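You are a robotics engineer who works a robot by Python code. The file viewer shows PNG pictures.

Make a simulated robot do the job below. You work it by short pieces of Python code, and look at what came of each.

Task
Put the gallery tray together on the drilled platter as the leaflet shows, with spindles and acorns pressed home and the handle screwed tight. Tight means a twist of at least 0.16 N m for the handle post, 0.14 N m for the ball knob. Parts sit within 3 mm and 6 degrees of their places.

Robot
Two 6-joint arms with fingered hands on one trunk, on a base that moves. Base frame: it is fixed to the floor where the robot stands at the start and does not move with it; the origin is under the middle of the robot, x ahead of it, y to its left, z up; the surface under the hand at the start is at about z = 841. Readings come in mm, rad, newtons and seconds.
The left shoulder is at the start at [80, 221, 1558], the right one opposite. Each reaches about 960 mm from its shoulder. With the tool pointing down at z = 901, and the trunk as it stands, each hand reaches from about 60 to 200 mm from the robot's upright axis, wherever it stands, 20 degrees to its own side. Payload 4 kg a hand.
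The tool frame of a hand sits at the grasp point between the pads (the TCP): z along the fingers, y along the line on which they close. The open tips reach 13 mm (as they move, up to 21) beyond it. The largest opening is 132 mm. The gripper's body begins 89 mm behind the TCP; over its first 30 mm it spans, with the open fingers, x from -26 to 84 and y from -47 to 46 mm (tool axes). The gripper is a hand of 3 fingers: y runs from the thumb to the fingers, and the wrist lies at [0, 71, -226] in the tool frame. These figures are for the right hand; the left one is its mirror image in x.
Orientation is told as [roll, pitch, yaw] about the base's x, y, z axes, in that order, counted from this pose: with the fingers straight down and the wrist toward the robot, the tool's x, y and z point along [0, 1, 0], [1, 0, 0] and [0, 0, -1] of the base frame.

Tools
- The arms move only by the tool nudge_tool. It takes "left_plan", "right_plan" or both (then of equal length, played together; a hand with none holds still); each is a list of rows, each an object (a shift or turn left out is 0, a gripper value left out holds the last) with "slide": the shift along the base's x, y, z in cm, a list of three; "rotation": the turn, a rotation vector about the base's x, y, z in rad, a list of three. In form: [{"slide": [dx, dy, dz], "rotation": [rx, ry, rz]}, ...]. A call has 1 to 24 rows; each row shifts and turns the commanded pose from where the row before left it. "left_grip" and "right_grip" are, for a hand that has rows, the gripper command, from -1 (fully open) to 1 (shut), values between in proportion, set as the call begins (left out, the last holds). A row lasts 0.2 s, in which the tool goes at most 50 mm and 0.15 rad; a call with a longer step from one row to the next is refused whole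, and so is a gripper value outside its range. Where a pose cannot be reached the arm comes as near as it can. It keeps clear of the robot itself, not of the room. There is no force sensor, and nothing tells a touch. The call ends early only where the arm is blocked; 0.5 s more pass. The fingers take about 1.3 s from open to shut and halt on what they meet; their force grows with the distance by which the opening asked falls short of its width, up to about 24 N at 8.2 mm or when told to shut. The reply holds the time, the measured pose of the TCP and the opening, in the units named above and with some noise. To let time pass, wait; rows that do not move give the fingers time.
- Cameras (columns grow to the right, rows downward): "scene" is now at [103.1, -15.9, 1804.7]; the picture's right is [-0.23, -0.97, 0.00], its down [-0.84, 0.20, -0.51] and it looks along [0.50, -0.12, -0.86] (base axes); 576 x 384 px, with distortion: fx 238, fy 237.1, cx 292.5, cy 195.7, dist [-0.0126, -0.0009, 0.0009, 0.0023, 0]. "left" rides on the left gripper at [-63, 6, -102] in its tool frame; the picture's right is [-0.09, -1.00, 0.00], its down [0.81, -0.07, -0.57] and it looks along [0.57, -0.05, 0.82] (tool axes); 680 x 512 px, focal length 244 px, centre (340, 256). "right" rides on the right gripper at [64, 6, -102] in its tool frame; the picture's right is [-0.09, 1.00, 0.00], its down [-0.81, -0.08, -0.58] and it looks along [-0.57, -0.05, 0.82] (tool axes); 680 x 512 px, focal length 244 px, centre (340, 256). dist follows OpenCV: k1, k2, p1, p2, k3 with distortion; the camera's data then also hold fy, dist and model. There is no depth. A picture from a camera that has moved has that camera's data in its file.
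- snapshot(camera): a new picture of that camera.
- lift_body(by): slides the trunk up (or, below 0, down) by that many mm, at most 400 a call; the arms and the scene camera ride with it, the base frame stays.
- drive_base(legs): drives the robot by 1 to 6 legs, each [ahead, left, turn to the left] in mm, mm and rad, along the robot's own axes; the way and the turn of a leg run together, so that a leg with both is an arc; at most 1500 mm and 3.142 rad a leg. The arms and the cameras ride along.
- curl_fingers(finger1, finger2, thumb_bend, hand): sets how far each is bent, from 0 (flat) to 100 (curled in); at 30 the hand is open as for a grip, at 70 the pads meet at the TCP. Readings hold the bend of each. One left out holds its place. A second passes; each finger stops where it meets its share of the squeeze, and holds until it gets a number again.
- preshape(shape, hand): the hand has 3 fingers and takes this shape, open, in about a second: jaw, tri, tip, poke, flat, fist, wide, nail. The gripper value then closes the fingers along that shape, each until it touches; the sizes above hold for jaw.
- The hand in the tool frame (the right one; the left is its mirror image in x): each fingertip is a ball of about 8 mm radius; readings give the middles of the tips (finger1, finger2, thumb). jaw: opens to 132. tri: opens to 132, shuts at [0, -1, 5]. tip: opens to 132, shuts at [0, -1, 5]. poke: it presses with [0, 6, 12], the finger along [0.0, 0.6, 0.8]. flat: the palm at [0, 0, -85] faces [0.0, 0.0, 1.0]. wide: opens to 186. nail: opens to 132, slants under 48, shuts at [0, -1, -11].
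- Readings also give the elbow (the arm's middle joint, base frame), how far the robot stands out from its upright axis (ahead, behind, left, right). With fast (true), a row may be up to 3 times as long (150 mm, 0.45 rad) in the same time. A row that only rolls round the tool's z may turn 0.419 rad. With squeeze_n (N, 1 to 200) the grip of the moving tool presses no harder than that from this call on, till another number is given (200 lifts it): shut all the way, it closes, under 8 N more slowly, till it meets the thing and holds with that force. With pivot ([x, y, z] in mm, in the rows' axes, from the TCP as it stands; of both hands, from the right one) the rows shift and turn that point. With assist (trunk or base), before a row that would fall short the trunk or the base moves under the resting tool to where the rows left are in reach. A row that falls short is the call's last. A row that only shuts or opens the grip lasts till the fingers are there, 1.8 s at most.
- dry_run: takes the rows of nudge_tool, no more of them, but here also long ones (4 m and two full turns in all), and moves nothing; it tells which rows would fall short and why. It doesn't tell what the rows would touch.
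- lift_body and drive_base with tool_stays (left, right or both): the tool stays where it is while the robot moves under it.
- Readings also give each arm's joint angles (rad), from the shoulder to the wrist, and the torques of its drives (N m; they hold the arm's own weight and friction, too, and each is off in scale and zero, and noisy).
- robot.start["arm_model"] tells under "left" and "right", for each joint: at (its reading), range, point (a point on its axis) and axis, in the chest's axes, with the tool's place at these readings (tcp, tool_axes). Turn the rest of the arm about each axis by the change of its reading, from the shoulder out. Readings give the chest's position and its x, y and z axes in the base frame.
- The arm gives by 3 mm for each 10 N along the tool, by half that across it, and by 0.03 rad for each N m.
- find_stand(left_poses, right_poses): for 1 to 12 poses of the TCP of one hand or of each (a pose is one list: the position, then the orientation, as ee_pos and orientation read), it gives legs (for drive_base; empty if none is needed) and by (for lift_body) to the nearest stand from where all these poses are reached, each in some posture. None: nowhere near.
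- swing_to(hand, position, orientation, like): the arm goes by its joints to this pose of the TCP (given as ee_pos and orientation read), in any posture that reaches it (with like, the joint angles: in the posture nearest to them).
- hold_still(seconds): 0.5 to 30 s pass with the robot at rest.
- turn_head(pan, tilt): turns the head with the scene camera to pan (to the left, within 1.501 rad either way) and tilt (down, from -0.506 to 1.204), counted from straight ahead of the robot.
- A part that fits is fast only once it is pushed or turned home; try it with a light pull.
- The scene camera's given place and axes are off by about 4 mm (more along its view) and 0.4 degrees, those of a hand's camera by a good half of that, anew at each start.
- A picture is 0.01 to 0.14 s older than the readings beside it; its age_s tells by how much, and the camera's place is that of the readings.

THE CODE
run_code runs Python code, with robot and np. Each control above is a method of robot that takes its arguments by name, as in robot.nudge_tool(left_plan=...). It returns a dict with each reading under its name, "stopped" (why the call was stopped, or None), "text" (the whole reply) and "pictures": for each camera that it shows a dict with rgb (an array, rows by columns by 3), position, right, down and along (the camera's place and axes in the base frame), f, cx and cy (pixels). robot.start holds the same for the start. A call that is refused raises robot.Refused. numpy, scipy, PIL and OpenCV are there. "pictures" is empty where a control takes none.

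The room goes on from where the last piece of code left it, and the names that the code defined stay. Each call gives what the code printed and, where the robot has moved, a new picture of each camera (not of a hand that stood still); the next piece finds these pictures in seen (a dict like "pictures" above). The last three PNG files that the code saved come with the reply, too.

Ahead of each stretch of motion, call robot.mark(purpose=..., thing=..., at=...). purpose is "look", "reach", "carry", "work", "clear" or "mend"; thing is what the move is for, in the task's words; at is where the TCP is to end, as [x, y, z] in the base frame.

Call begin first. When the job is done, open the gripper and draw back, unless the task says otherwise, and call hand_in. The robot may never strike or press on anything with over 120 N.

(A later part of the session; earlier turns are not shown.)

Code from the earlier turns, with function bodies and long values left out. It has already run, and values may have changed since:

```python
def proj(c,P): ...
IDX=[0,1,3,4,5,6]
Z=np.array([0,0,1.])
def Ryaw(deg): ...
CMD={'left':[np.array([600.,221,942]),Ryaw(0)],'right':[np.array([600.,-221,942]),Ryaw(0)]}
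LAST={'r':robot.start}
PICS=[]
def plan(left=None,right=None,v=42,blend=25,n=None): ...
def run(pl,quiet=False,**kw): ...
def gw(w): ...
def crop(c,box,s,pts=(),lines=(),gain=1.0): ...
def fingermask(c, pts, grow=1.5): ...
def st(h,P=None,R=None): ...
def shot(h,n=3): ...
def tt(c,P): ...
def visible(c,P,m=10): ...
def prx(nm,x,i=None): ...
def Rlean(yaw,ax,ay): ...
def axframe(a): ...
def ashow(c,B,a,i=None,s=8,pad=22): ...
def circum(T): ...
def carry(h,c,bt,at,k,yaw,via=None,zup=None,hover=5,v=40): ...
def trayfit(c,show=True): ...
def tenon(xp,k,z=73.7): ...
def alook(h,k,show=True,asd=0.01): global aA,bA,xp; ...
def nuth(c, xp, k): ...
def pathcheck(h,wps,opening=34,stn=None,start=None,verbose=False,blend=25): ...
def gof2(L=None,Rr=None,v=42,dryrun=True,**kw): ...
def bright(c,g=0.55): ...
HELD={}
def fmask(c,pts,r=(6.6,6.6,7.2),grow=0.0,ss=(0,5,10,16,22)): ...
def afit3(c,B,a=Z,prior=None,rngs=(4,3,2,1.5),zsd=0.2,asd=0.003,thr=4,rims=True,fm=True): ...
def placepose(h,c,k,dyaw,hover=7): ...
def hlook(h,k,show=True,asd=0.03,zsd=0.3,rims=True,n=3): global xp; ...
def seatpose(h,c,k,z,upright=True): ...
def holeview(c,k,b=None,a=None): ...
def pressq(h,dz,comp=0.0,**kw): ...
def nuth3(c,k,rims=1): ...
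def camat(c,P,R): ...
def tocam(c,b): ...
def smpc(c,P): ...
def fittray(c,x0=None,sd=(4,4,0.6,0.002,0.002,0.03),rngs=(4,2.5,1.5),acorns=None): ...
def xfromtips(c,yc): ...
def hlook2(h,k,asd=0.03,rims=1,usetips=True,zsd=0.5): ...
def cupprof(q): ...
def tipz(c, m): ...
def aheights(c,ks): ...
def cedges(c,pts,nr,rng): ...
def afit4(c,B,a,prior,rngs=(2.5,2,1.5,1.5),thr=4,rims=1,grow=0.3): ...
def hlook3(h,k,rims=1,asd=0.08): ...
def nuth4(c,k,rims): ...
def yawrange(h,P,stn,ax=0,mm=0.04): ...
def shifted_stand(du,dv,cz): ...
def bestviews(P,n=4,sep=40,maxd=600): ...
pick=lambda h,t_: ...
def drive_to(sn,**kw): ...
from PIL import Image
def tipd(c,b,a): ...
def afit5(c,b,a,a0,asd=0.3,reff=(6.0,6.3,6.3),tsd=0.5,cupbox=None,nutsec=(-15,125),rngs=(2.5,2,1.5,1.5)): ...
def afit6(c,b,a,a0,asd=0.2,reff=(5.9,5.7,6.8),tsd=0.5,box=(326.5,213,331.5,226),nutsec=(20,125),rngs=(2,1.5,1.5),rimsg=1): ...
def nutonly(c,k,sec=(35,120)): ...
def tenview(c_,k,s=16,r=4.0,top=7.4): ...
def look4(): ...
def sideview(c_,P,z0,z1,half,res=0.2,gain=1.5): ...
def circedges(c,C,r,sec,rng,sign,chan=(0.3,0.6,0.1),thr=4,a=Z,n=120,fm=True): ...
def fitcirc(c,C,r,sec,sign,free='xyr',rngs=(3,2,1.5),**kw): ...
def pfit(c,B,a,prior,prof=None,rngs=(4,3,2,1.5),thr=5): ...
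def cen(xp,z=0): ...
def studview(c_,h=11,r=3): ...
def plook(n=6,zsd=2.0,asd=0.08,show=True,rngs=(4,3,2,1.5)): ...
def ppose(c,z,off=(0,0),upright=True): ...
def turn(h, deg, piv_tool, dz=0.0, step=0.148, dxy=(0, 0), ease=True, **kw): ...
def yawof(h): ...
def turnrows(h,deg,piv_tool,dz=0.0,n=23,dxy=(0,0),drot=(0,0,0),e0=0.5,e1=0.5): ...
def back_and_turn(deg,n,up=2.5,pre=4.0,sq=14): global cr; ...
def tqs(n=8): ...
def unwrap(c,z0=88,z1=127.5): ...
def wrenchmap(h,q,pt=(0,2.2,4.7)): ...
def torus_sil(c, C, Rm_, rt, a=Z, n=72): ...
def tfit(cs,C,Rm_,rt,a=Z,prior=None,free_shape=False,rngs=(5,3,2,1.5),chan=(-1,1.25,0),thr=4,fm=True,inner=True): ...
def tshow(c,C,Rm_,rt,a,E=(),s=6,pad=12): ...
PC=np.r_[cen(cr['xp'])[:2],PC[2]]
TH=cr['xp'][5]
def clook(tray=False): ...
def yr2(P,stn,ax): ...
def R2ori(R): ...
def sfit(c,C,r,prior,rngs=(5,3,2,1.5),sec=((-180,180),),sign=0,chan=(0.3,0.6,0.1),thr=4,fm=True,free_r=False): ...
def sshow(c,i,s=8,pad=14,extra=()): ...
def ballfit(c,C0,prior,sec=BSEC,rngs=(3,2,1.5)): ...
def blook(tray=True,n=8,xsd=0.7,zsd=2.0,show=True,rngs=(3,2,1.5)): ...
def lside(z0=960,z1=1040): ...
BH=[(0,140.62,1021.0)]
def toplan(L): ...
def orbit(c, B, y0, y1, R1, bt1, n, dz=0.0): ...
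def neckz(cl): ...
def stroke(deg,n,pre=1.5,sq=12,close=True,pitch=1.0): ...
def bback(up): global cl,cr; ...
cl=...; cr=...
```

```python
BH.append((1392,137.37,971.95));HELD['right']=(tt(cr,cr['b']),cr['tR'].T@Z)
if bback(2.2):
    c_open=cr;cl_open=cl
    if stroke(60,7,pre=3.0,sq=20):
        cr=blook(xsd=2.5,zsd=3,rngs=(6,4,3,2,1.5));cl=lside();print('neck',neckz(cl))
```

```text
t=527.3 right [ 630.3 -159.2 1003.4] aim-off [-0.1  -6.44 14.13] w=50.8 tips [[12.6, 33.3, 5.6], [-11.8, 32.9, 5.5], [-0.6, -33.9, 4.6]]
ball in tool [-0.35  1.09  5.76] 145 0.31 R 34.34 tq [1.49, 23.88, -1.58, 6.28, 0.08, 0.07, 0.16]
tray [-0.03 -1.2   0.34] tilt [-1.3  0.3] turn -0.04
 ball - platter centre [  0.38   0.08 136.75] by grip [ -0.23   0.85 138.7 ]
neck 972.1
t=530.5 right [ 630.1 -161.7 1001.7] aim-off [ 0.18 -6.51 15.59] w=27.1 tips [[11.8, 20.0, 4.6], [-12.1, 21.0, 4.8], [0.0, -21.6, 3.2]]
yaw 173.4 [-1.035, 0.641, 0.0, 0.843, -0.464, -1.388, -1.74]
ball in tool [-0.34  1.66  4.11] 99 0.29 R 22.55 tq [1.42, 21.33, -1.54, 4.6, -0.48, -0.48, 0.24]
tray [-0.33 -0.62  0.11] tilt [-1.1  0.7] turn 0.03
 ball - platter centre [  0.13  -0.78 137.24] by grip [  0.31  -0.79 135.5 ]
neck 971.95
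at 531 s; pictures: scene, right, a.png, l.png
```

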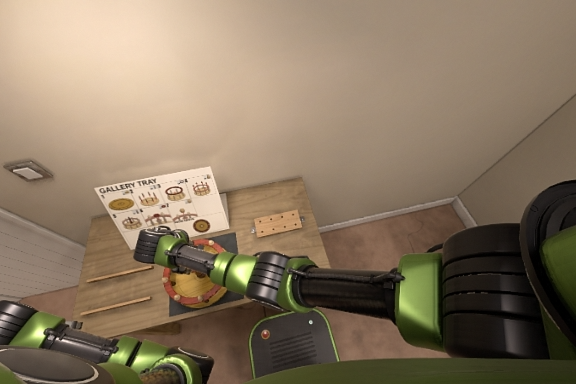

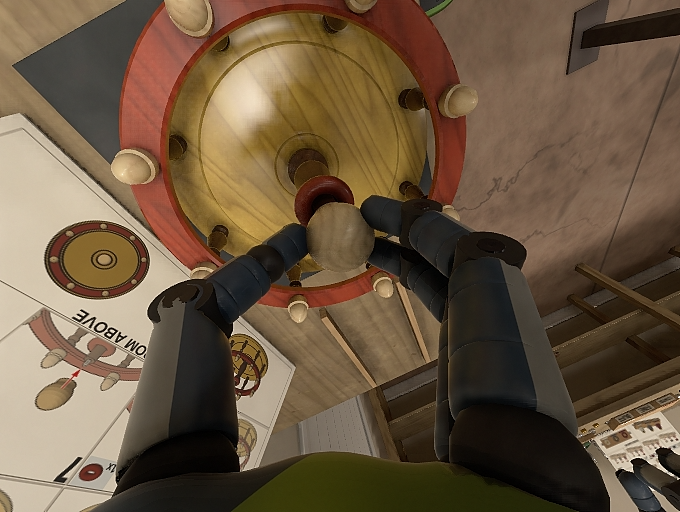

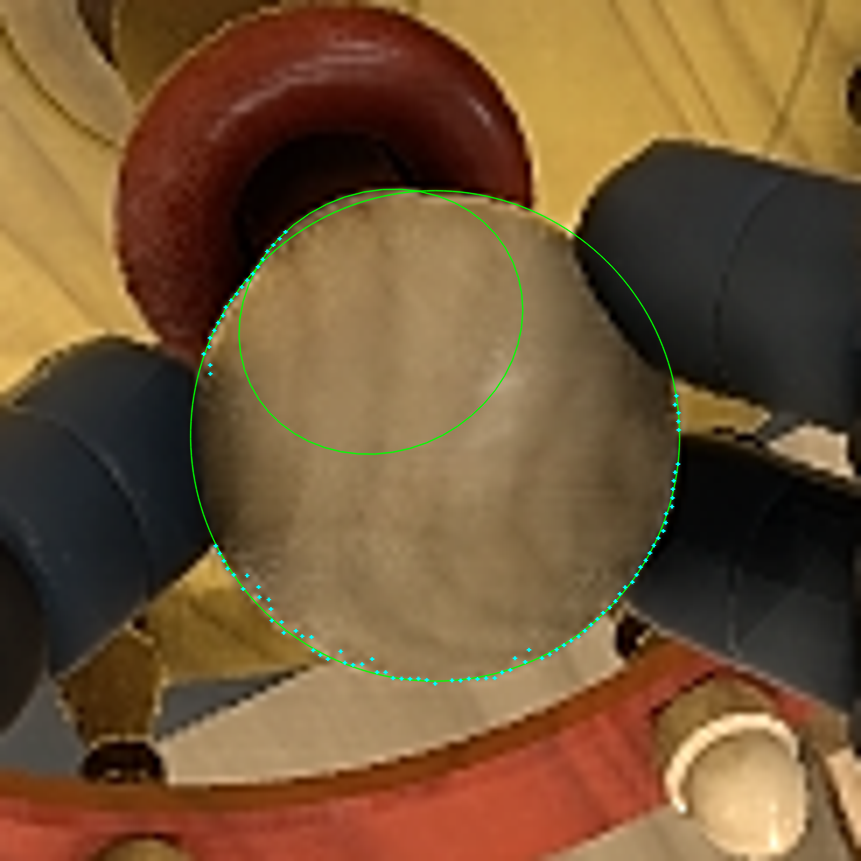

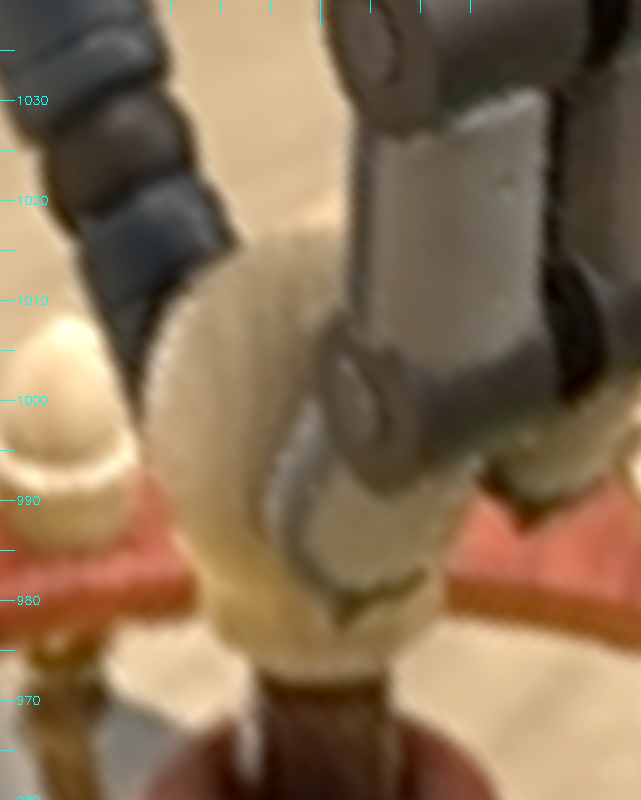

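```python
BH.append((1452,137.24,971.95));HELD['right']=(tt(cr,cr['b']),cr['tR'].T@Z);pvb=np.array([-0.5,1.5,4.0]);c_1=cr
if stroke(35,4,pre=0.0,close=False):
    cr=blook(xsd=2.5,zsd=3,rngs=(6,4,3,2,1.5));cl=lside();print('neck',neckz(cl))
```

```text
t=532.2 right [ 626.2 -166.  1001.2] aim-off [-2.86 -9.63 15.19] w=27.1 tips [[12.4, 15.2, 3.1], [-12.1, 23.6, 5.5], [-0.1, -20.6, 2.8]]
yaw 138.3 [-1.035, 0.679, 0.0, 0.771, -0.433, -1.635, -1.18]
ball in tool [-6.15  1.83  3.75] 94 0.31 R 22.65 tq [3.89, 27.37, -1.65, 6.15, -1.13, 1.24, 1.36]
tray [ 0.5   0.36 -0.26] tilt [-2.3  0.4] turn -0.04
 ball - platter centre [ -0.02  -0.08 137.21] by grip [ -3.81  -4.48 136.85]
neck 972.25
at 532 s; pictures: scene, right, a.png, l.png
```

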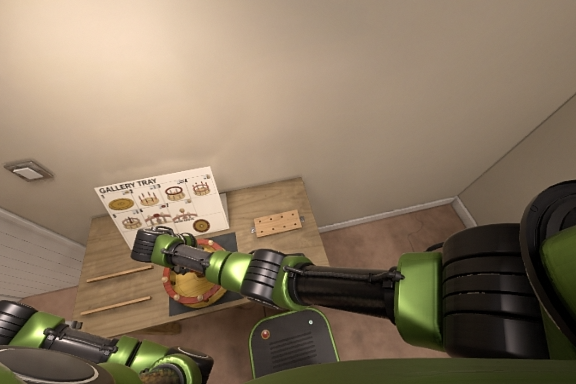

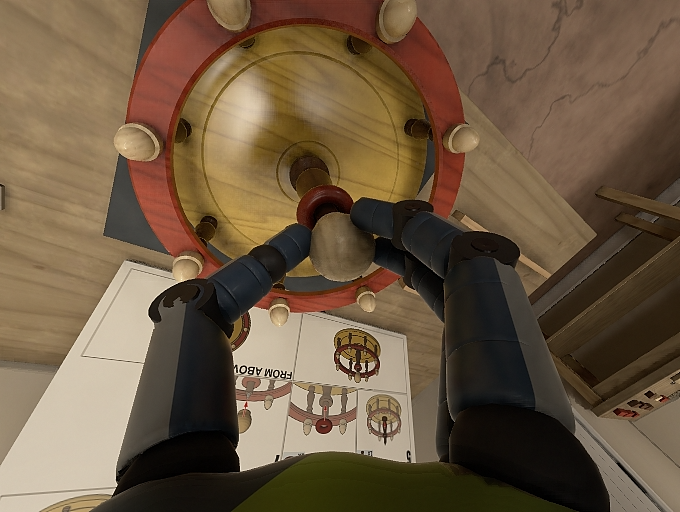

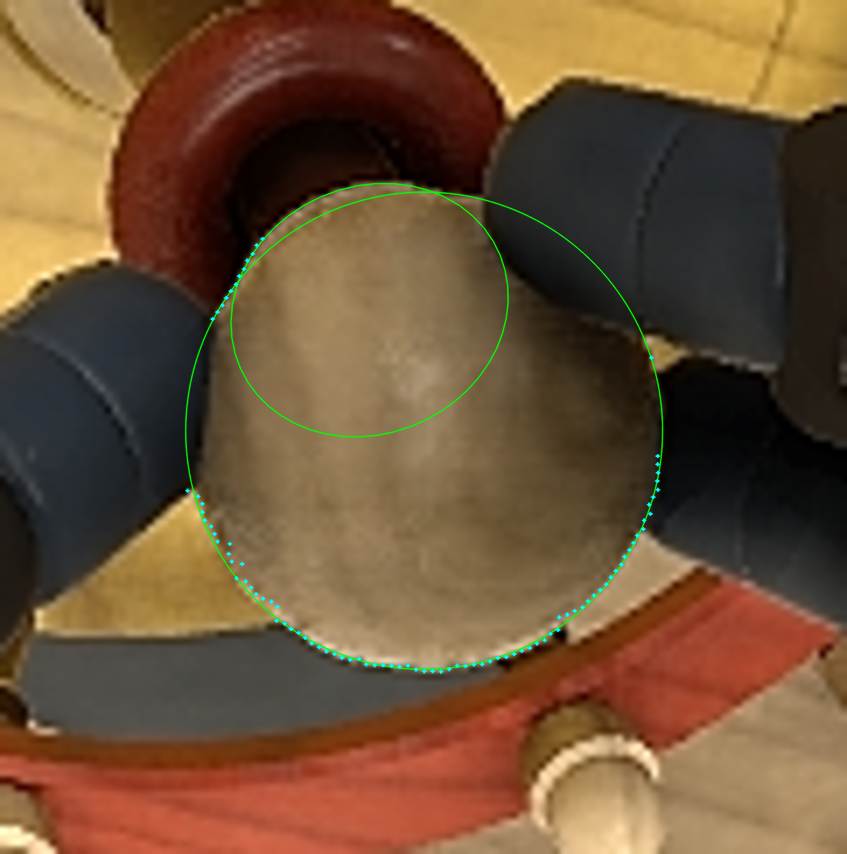

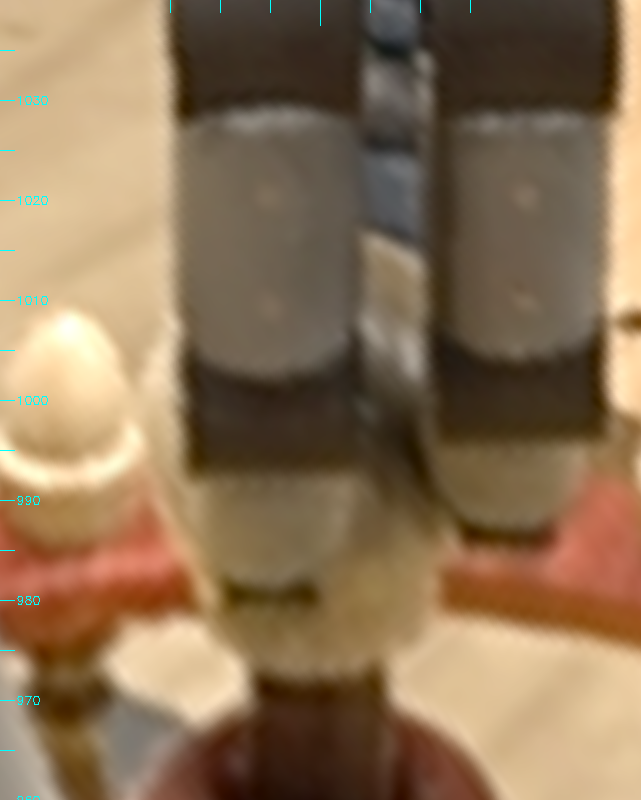

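```python
c_st=cr;q=LAST['r']['right_joint angles'];tq_loaded=np.array(LAST['r']['right_joint torques'])
free=[]
for c_ in PICS[-40:]:
    if c_['h']=='right' and 'b' in c_ and c_['rd']['time']>480 and c_['rd']['right_grip_width']<30 and c_ is not c_st:
        free.append((float(np.degrees(np.arctan2(c_['tR'][1,1],c_['tR'][0,1]))),np.array(c_['rd']['right_joint torques'])[IDX]))
for y,t in free: print(round(y),t)
a_=[t for y,t in free if abs(y-173)<3][0];b_=[t for y,t in free if abs(y-113)<3][0];base=b_+(a_-b_)*(138-113)/60
M=wrenchmap('right',q,tt(cr,cr['b']));d=tq_loaded[IDX]-base;print('delta',d,'wrench',M@d,'coef',M[5])
# with the tilting moments at the ball taken as near zero
J=np.linalg.inv(M);sd=np.array([0.5,0.9,0.4,0.13,0.2,0.08]);A=np.vstack([J/sd[:,None],np.c_[np.zeros((2,3)),np.eye(2)/0.15,np.zeros(2)]]);w=np.linalg.lstsq(A,np.r_[d/sd,0,0],rcond=None)[0];print(w,np.sqrt(np.diag(np.linalg.inv(A.T@A))))
```

```text
-93 [-1.11 24.51  5.87  0.44  0.21  0.36]
-93 [ 1.11 23.98  5.99 -0.09 -0.19  0.19]
3 [ 0.63 22.9   4.82  0.34 -0.19  0.27]
-93 [-0.03 21.15  4.99  0.18 -0.25  0.39]
113 [ 1.71 23.97  4.61 -0.44 -0.32  0.23]
13 [ 0.26 21.18  4.04  0.54 -0.26  0.12]
-93 [-0.53 22.03  5.26  0.33  0.07  0.37]
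173 [ 1.42 21.33  4.6  -0.48 -0.48  0.24]
delta [ 2.3   4.5   1.54 -0.67  1.63  1.13] wrench [11.1  11.88 -4.86 -1.58  0.99 -0.48] coef [-0.   -0.08  0.15 -0.18  0.36 -0.93]
[ 6.99  5.35 -2.04 -0.01  0.03 -0.36] [0.75 0.88 1.21 0.14 0.13 0.11]
at 532 s; pictures: none, as the robot has not moved
```

```python
p0=cr['tp'];Pe=np.array([600.,-370,1075]);Re=Ryaw(172)
via=[(p0+[0,0,4],cr['tR']),(p0+[0,0,58],Rlean(146,-12,0)),(np.r_[p0[:2]+(Pe-p0)[:2]*0.35,1075],Rlean(156,-8,0))]
pathcheck('right',via+[(Pe,Re)],64)
dp=CMD['right'][0]-cr['tp'];dR=CMD['right'][1]@cr['tR'].T
pl=plan(right=[(np.array(a_)+dp,dR@b_) for a_,b_ in via[1:]+[(Pe,Re)]],v=38,blend=18)
pl['right_plan']=[{'slide':[0,0,0],'rotation':[0,0,0]}]+pl['right_plan'];t=robot.dry_run(**pl)['text'];print(t[:200],len(pl['right_plan']))
if 'every row' in t:
    robot.mark(purpose='clear',thing='ball knob',at=[float(x) for x in Pe])
    run(pl,True,right_grip=gw(64));st('right',Pe,Re)
    cr=shot('right',10);cr['xp'],it=fittray(cr);prx('tray right',cr['xp']-np.r_[PC,0,0,TH])
    cl=shot('left',10);cl['xp'],it=fittray(cl);prx('tray left',cl['xp']-np.r_[PC,0,0,TH]);print('neck',neckz(cl))
```

```text
margin 0.17 wall 313 leaflet 193 over ring 128 | at end [  0.3 376.5 291.7 999. ]
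every row is in reach
right fingertips at the last pose, as now bent (base frame): [[586.0, -377.0, 1071.0], [581.0, -352.0, 1069.0], [622.0, -370.0, 1071.0]] 9
t=535.7 right [ 601.6 -365.7 1075.2] aim-off [-1.12 -4.96 15.57] w=63.6 miss [1.6 4.3 0.2] rot [ 1.3  1.8 -8. ] tips [[12.3, 39.3, 5.4], [-11.1, 39.5, 5.3], [0.4, -40.9, 4.1]]
tray right [ 0.03 -0.31  0.42] tilt [-0.5  0.9] turn -0.08
tray left [ 1.03 -0.85  0.31] tilt [-0.5 -0.3] turn 0.05
neck 972.0
at 536 s; pictures: scene, right
```

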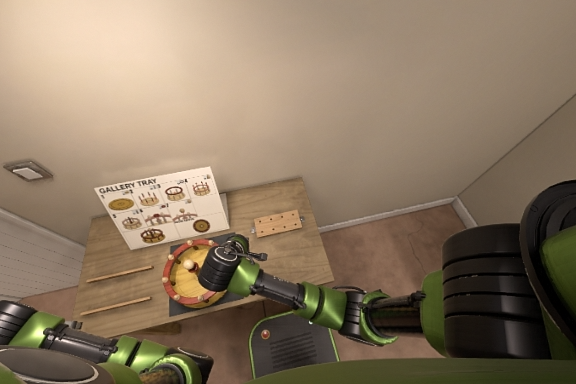

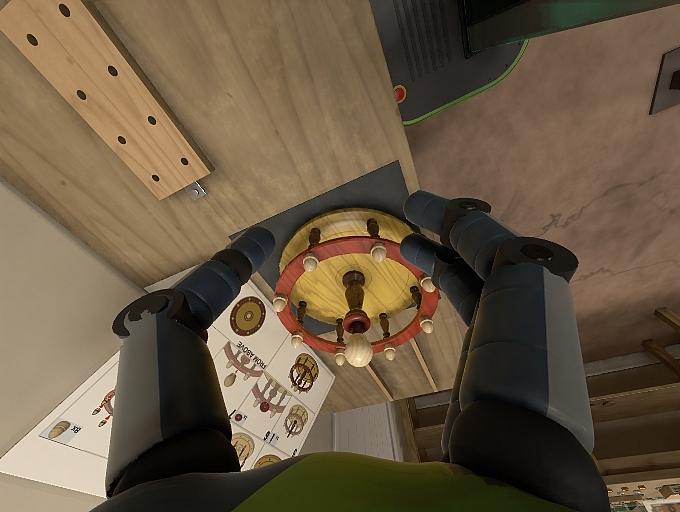

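```python
print('right, now');_=aheights(cr,range(8))
print('left, now');_=aheights(cl,range(8))
# close side views taken from the tray's middle while the post was screwed in
acc={k:[] for k in range(8)}
import io,contextlib
for c_ in PICS:
    if c_['h']=='right' and 'xp' in c_ and 365<c_['rd']['time']<430 and np.linalg.norm((c_['tp']-PC)[:2])<12:
        for k in range(8):
            S=tenon(c_['xp'],k,66.3)
            if (S+25*Z-c_['position'])@c_['along']<40 or not visible(c_,S+12*Z,12): continue
            u=proj(c_,np.array([S,S+25*Z]))
            if fingermask(c_,u,14).any() or u[:,0].min()<30 or u[:,0].max()>650 or u[:,1].min()<30: continue
            try:
                b,a,i=afit3(c_,S+0.8*Z,prior=lambda b,a:np.r_[(b-S)[:2]/0.3,a[:2]/0.05,(b-S)[2]/5],rngs=(4,3,2,1.5),fm=False)
                if i['n']>80: acc[k].append(b[2]-S[2])
            except Exception as e: pass
print({k:(len(v),round(float(np.median(v)),2)) for k,v in acc.items() if v})
im=np.asarray(crop(cr,(215,190,465,445),4,gain=1.25))[::-1,::-1]
Image.fromarray(np.ascontiguousarray(im)).save('a.png')
Image.fromarray(sideview(cl,cen(cl['xp']),900,1030,45,0.15,1.5)).save('l.png')
```

```text
right, now
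acorn 0 [-0.02  0.03  0.17] [ 0.01 -0.02] 96 0.32
acorn 1 [-0.01  0.01  0.98] [ 0.   -0.04] 93 0.22
acorn 2 [0.01 0.01 0.91] [ 0.01 -0.03] 95 0.19
acorn 3 [0.12 0.02 0.83] [ 0.01 -0.01] 99 0.21
acorn 4 [0.06 0.02 1.33] [ 0.02 -0.03] 91 0.28
acorn 5 [-0.04  0.02  1.58] [ 0.01 -0.06] 103 0.27
acorn 6 [0.01 0.03 0.78] [-0.01 -0.04] 99 0.27
acorn 7 [-0.06  0.04  0.75] [-0.01 -0.03] 102 0.27
left, now
acorn 0 [0. 0. 0.] [0. 0.] 0 nan
acorn 1 [-0.01  0.01 -2.93] [-0.  0.] 9 0.17
acorn 2 [0.06 0.06 3.88] [0.02 0.02] 10 0.21
acorn 3 [-0.    0.01  1.03] [-0.01  0.03] 101 0.22
acorn 4 [0.13 0.11 0.77] [-0.01  0.02] 115 0.2
acorn 5 [0.1  0.07 0.67] [-0.02  0.01] 117 0.18
acorn 6 [0.06 0.05 1.03] [-0.04  0.03] 103 0.19
acorn 7 [-0.01 -0.02  1.15] [-0.05  0.02] 96 0.21
{0: (4, 0.57), 1: (3, 0.98), 2: (8, 0.94), 3: (12, 1.03), 4: (11, 1.36), 5: (10, 1.11), 6: (7, 0.7), 7: (6, 0.86)}
at 536 s; pictures: a.png, l.png
```

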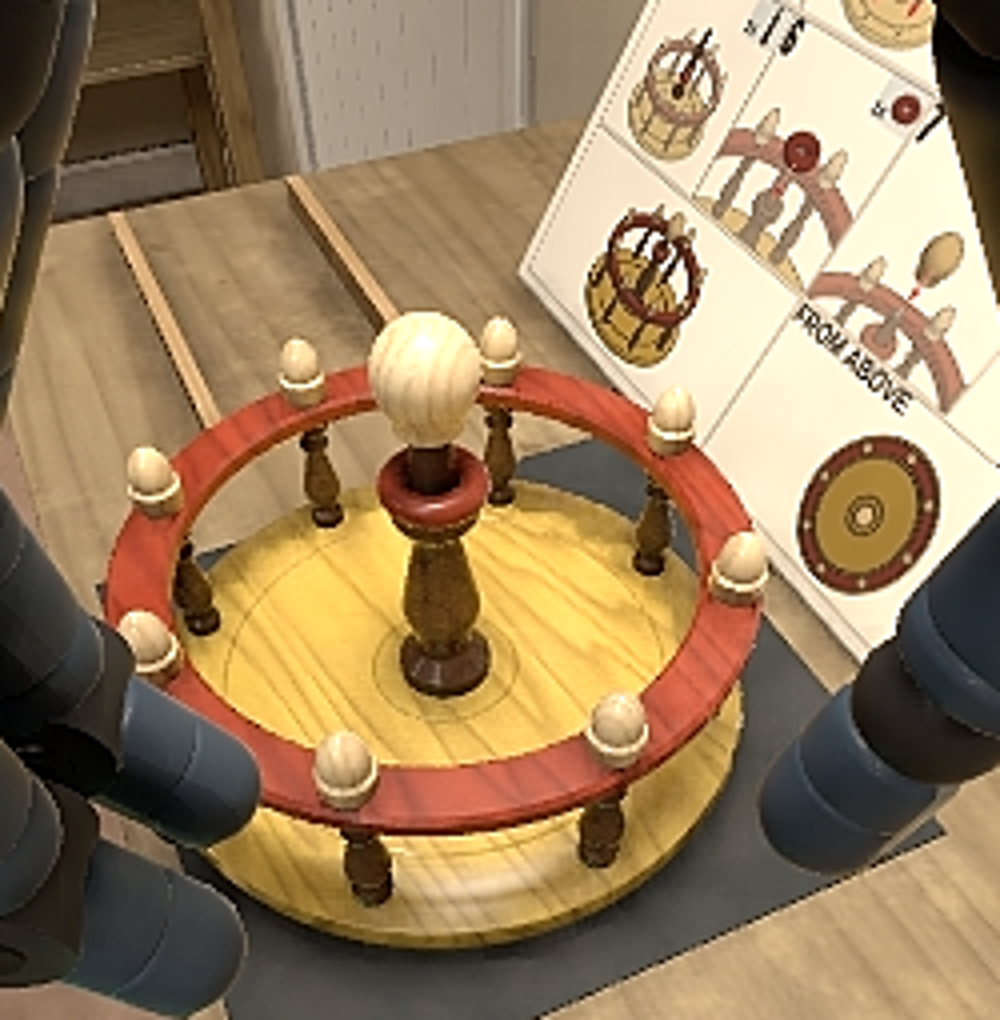

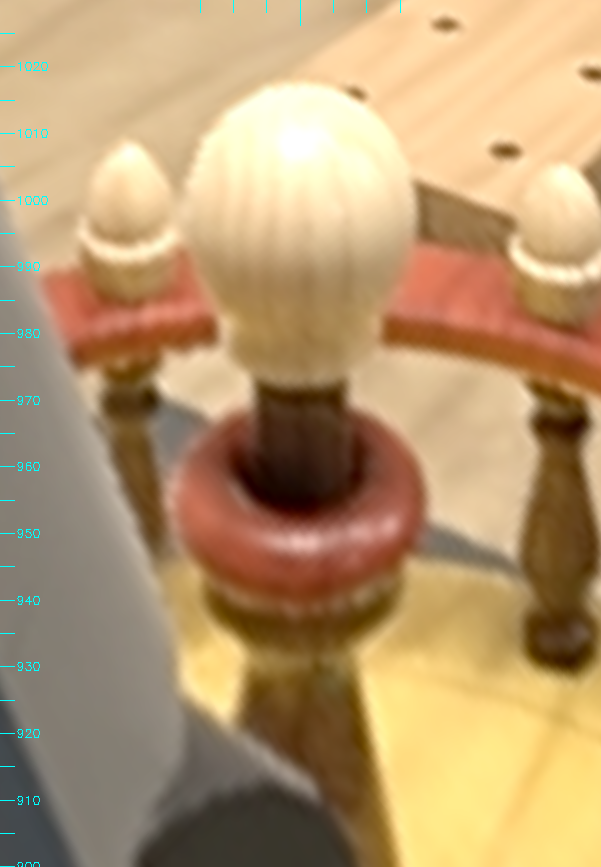

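Request:
hand_in()

```text
Handed in.
```

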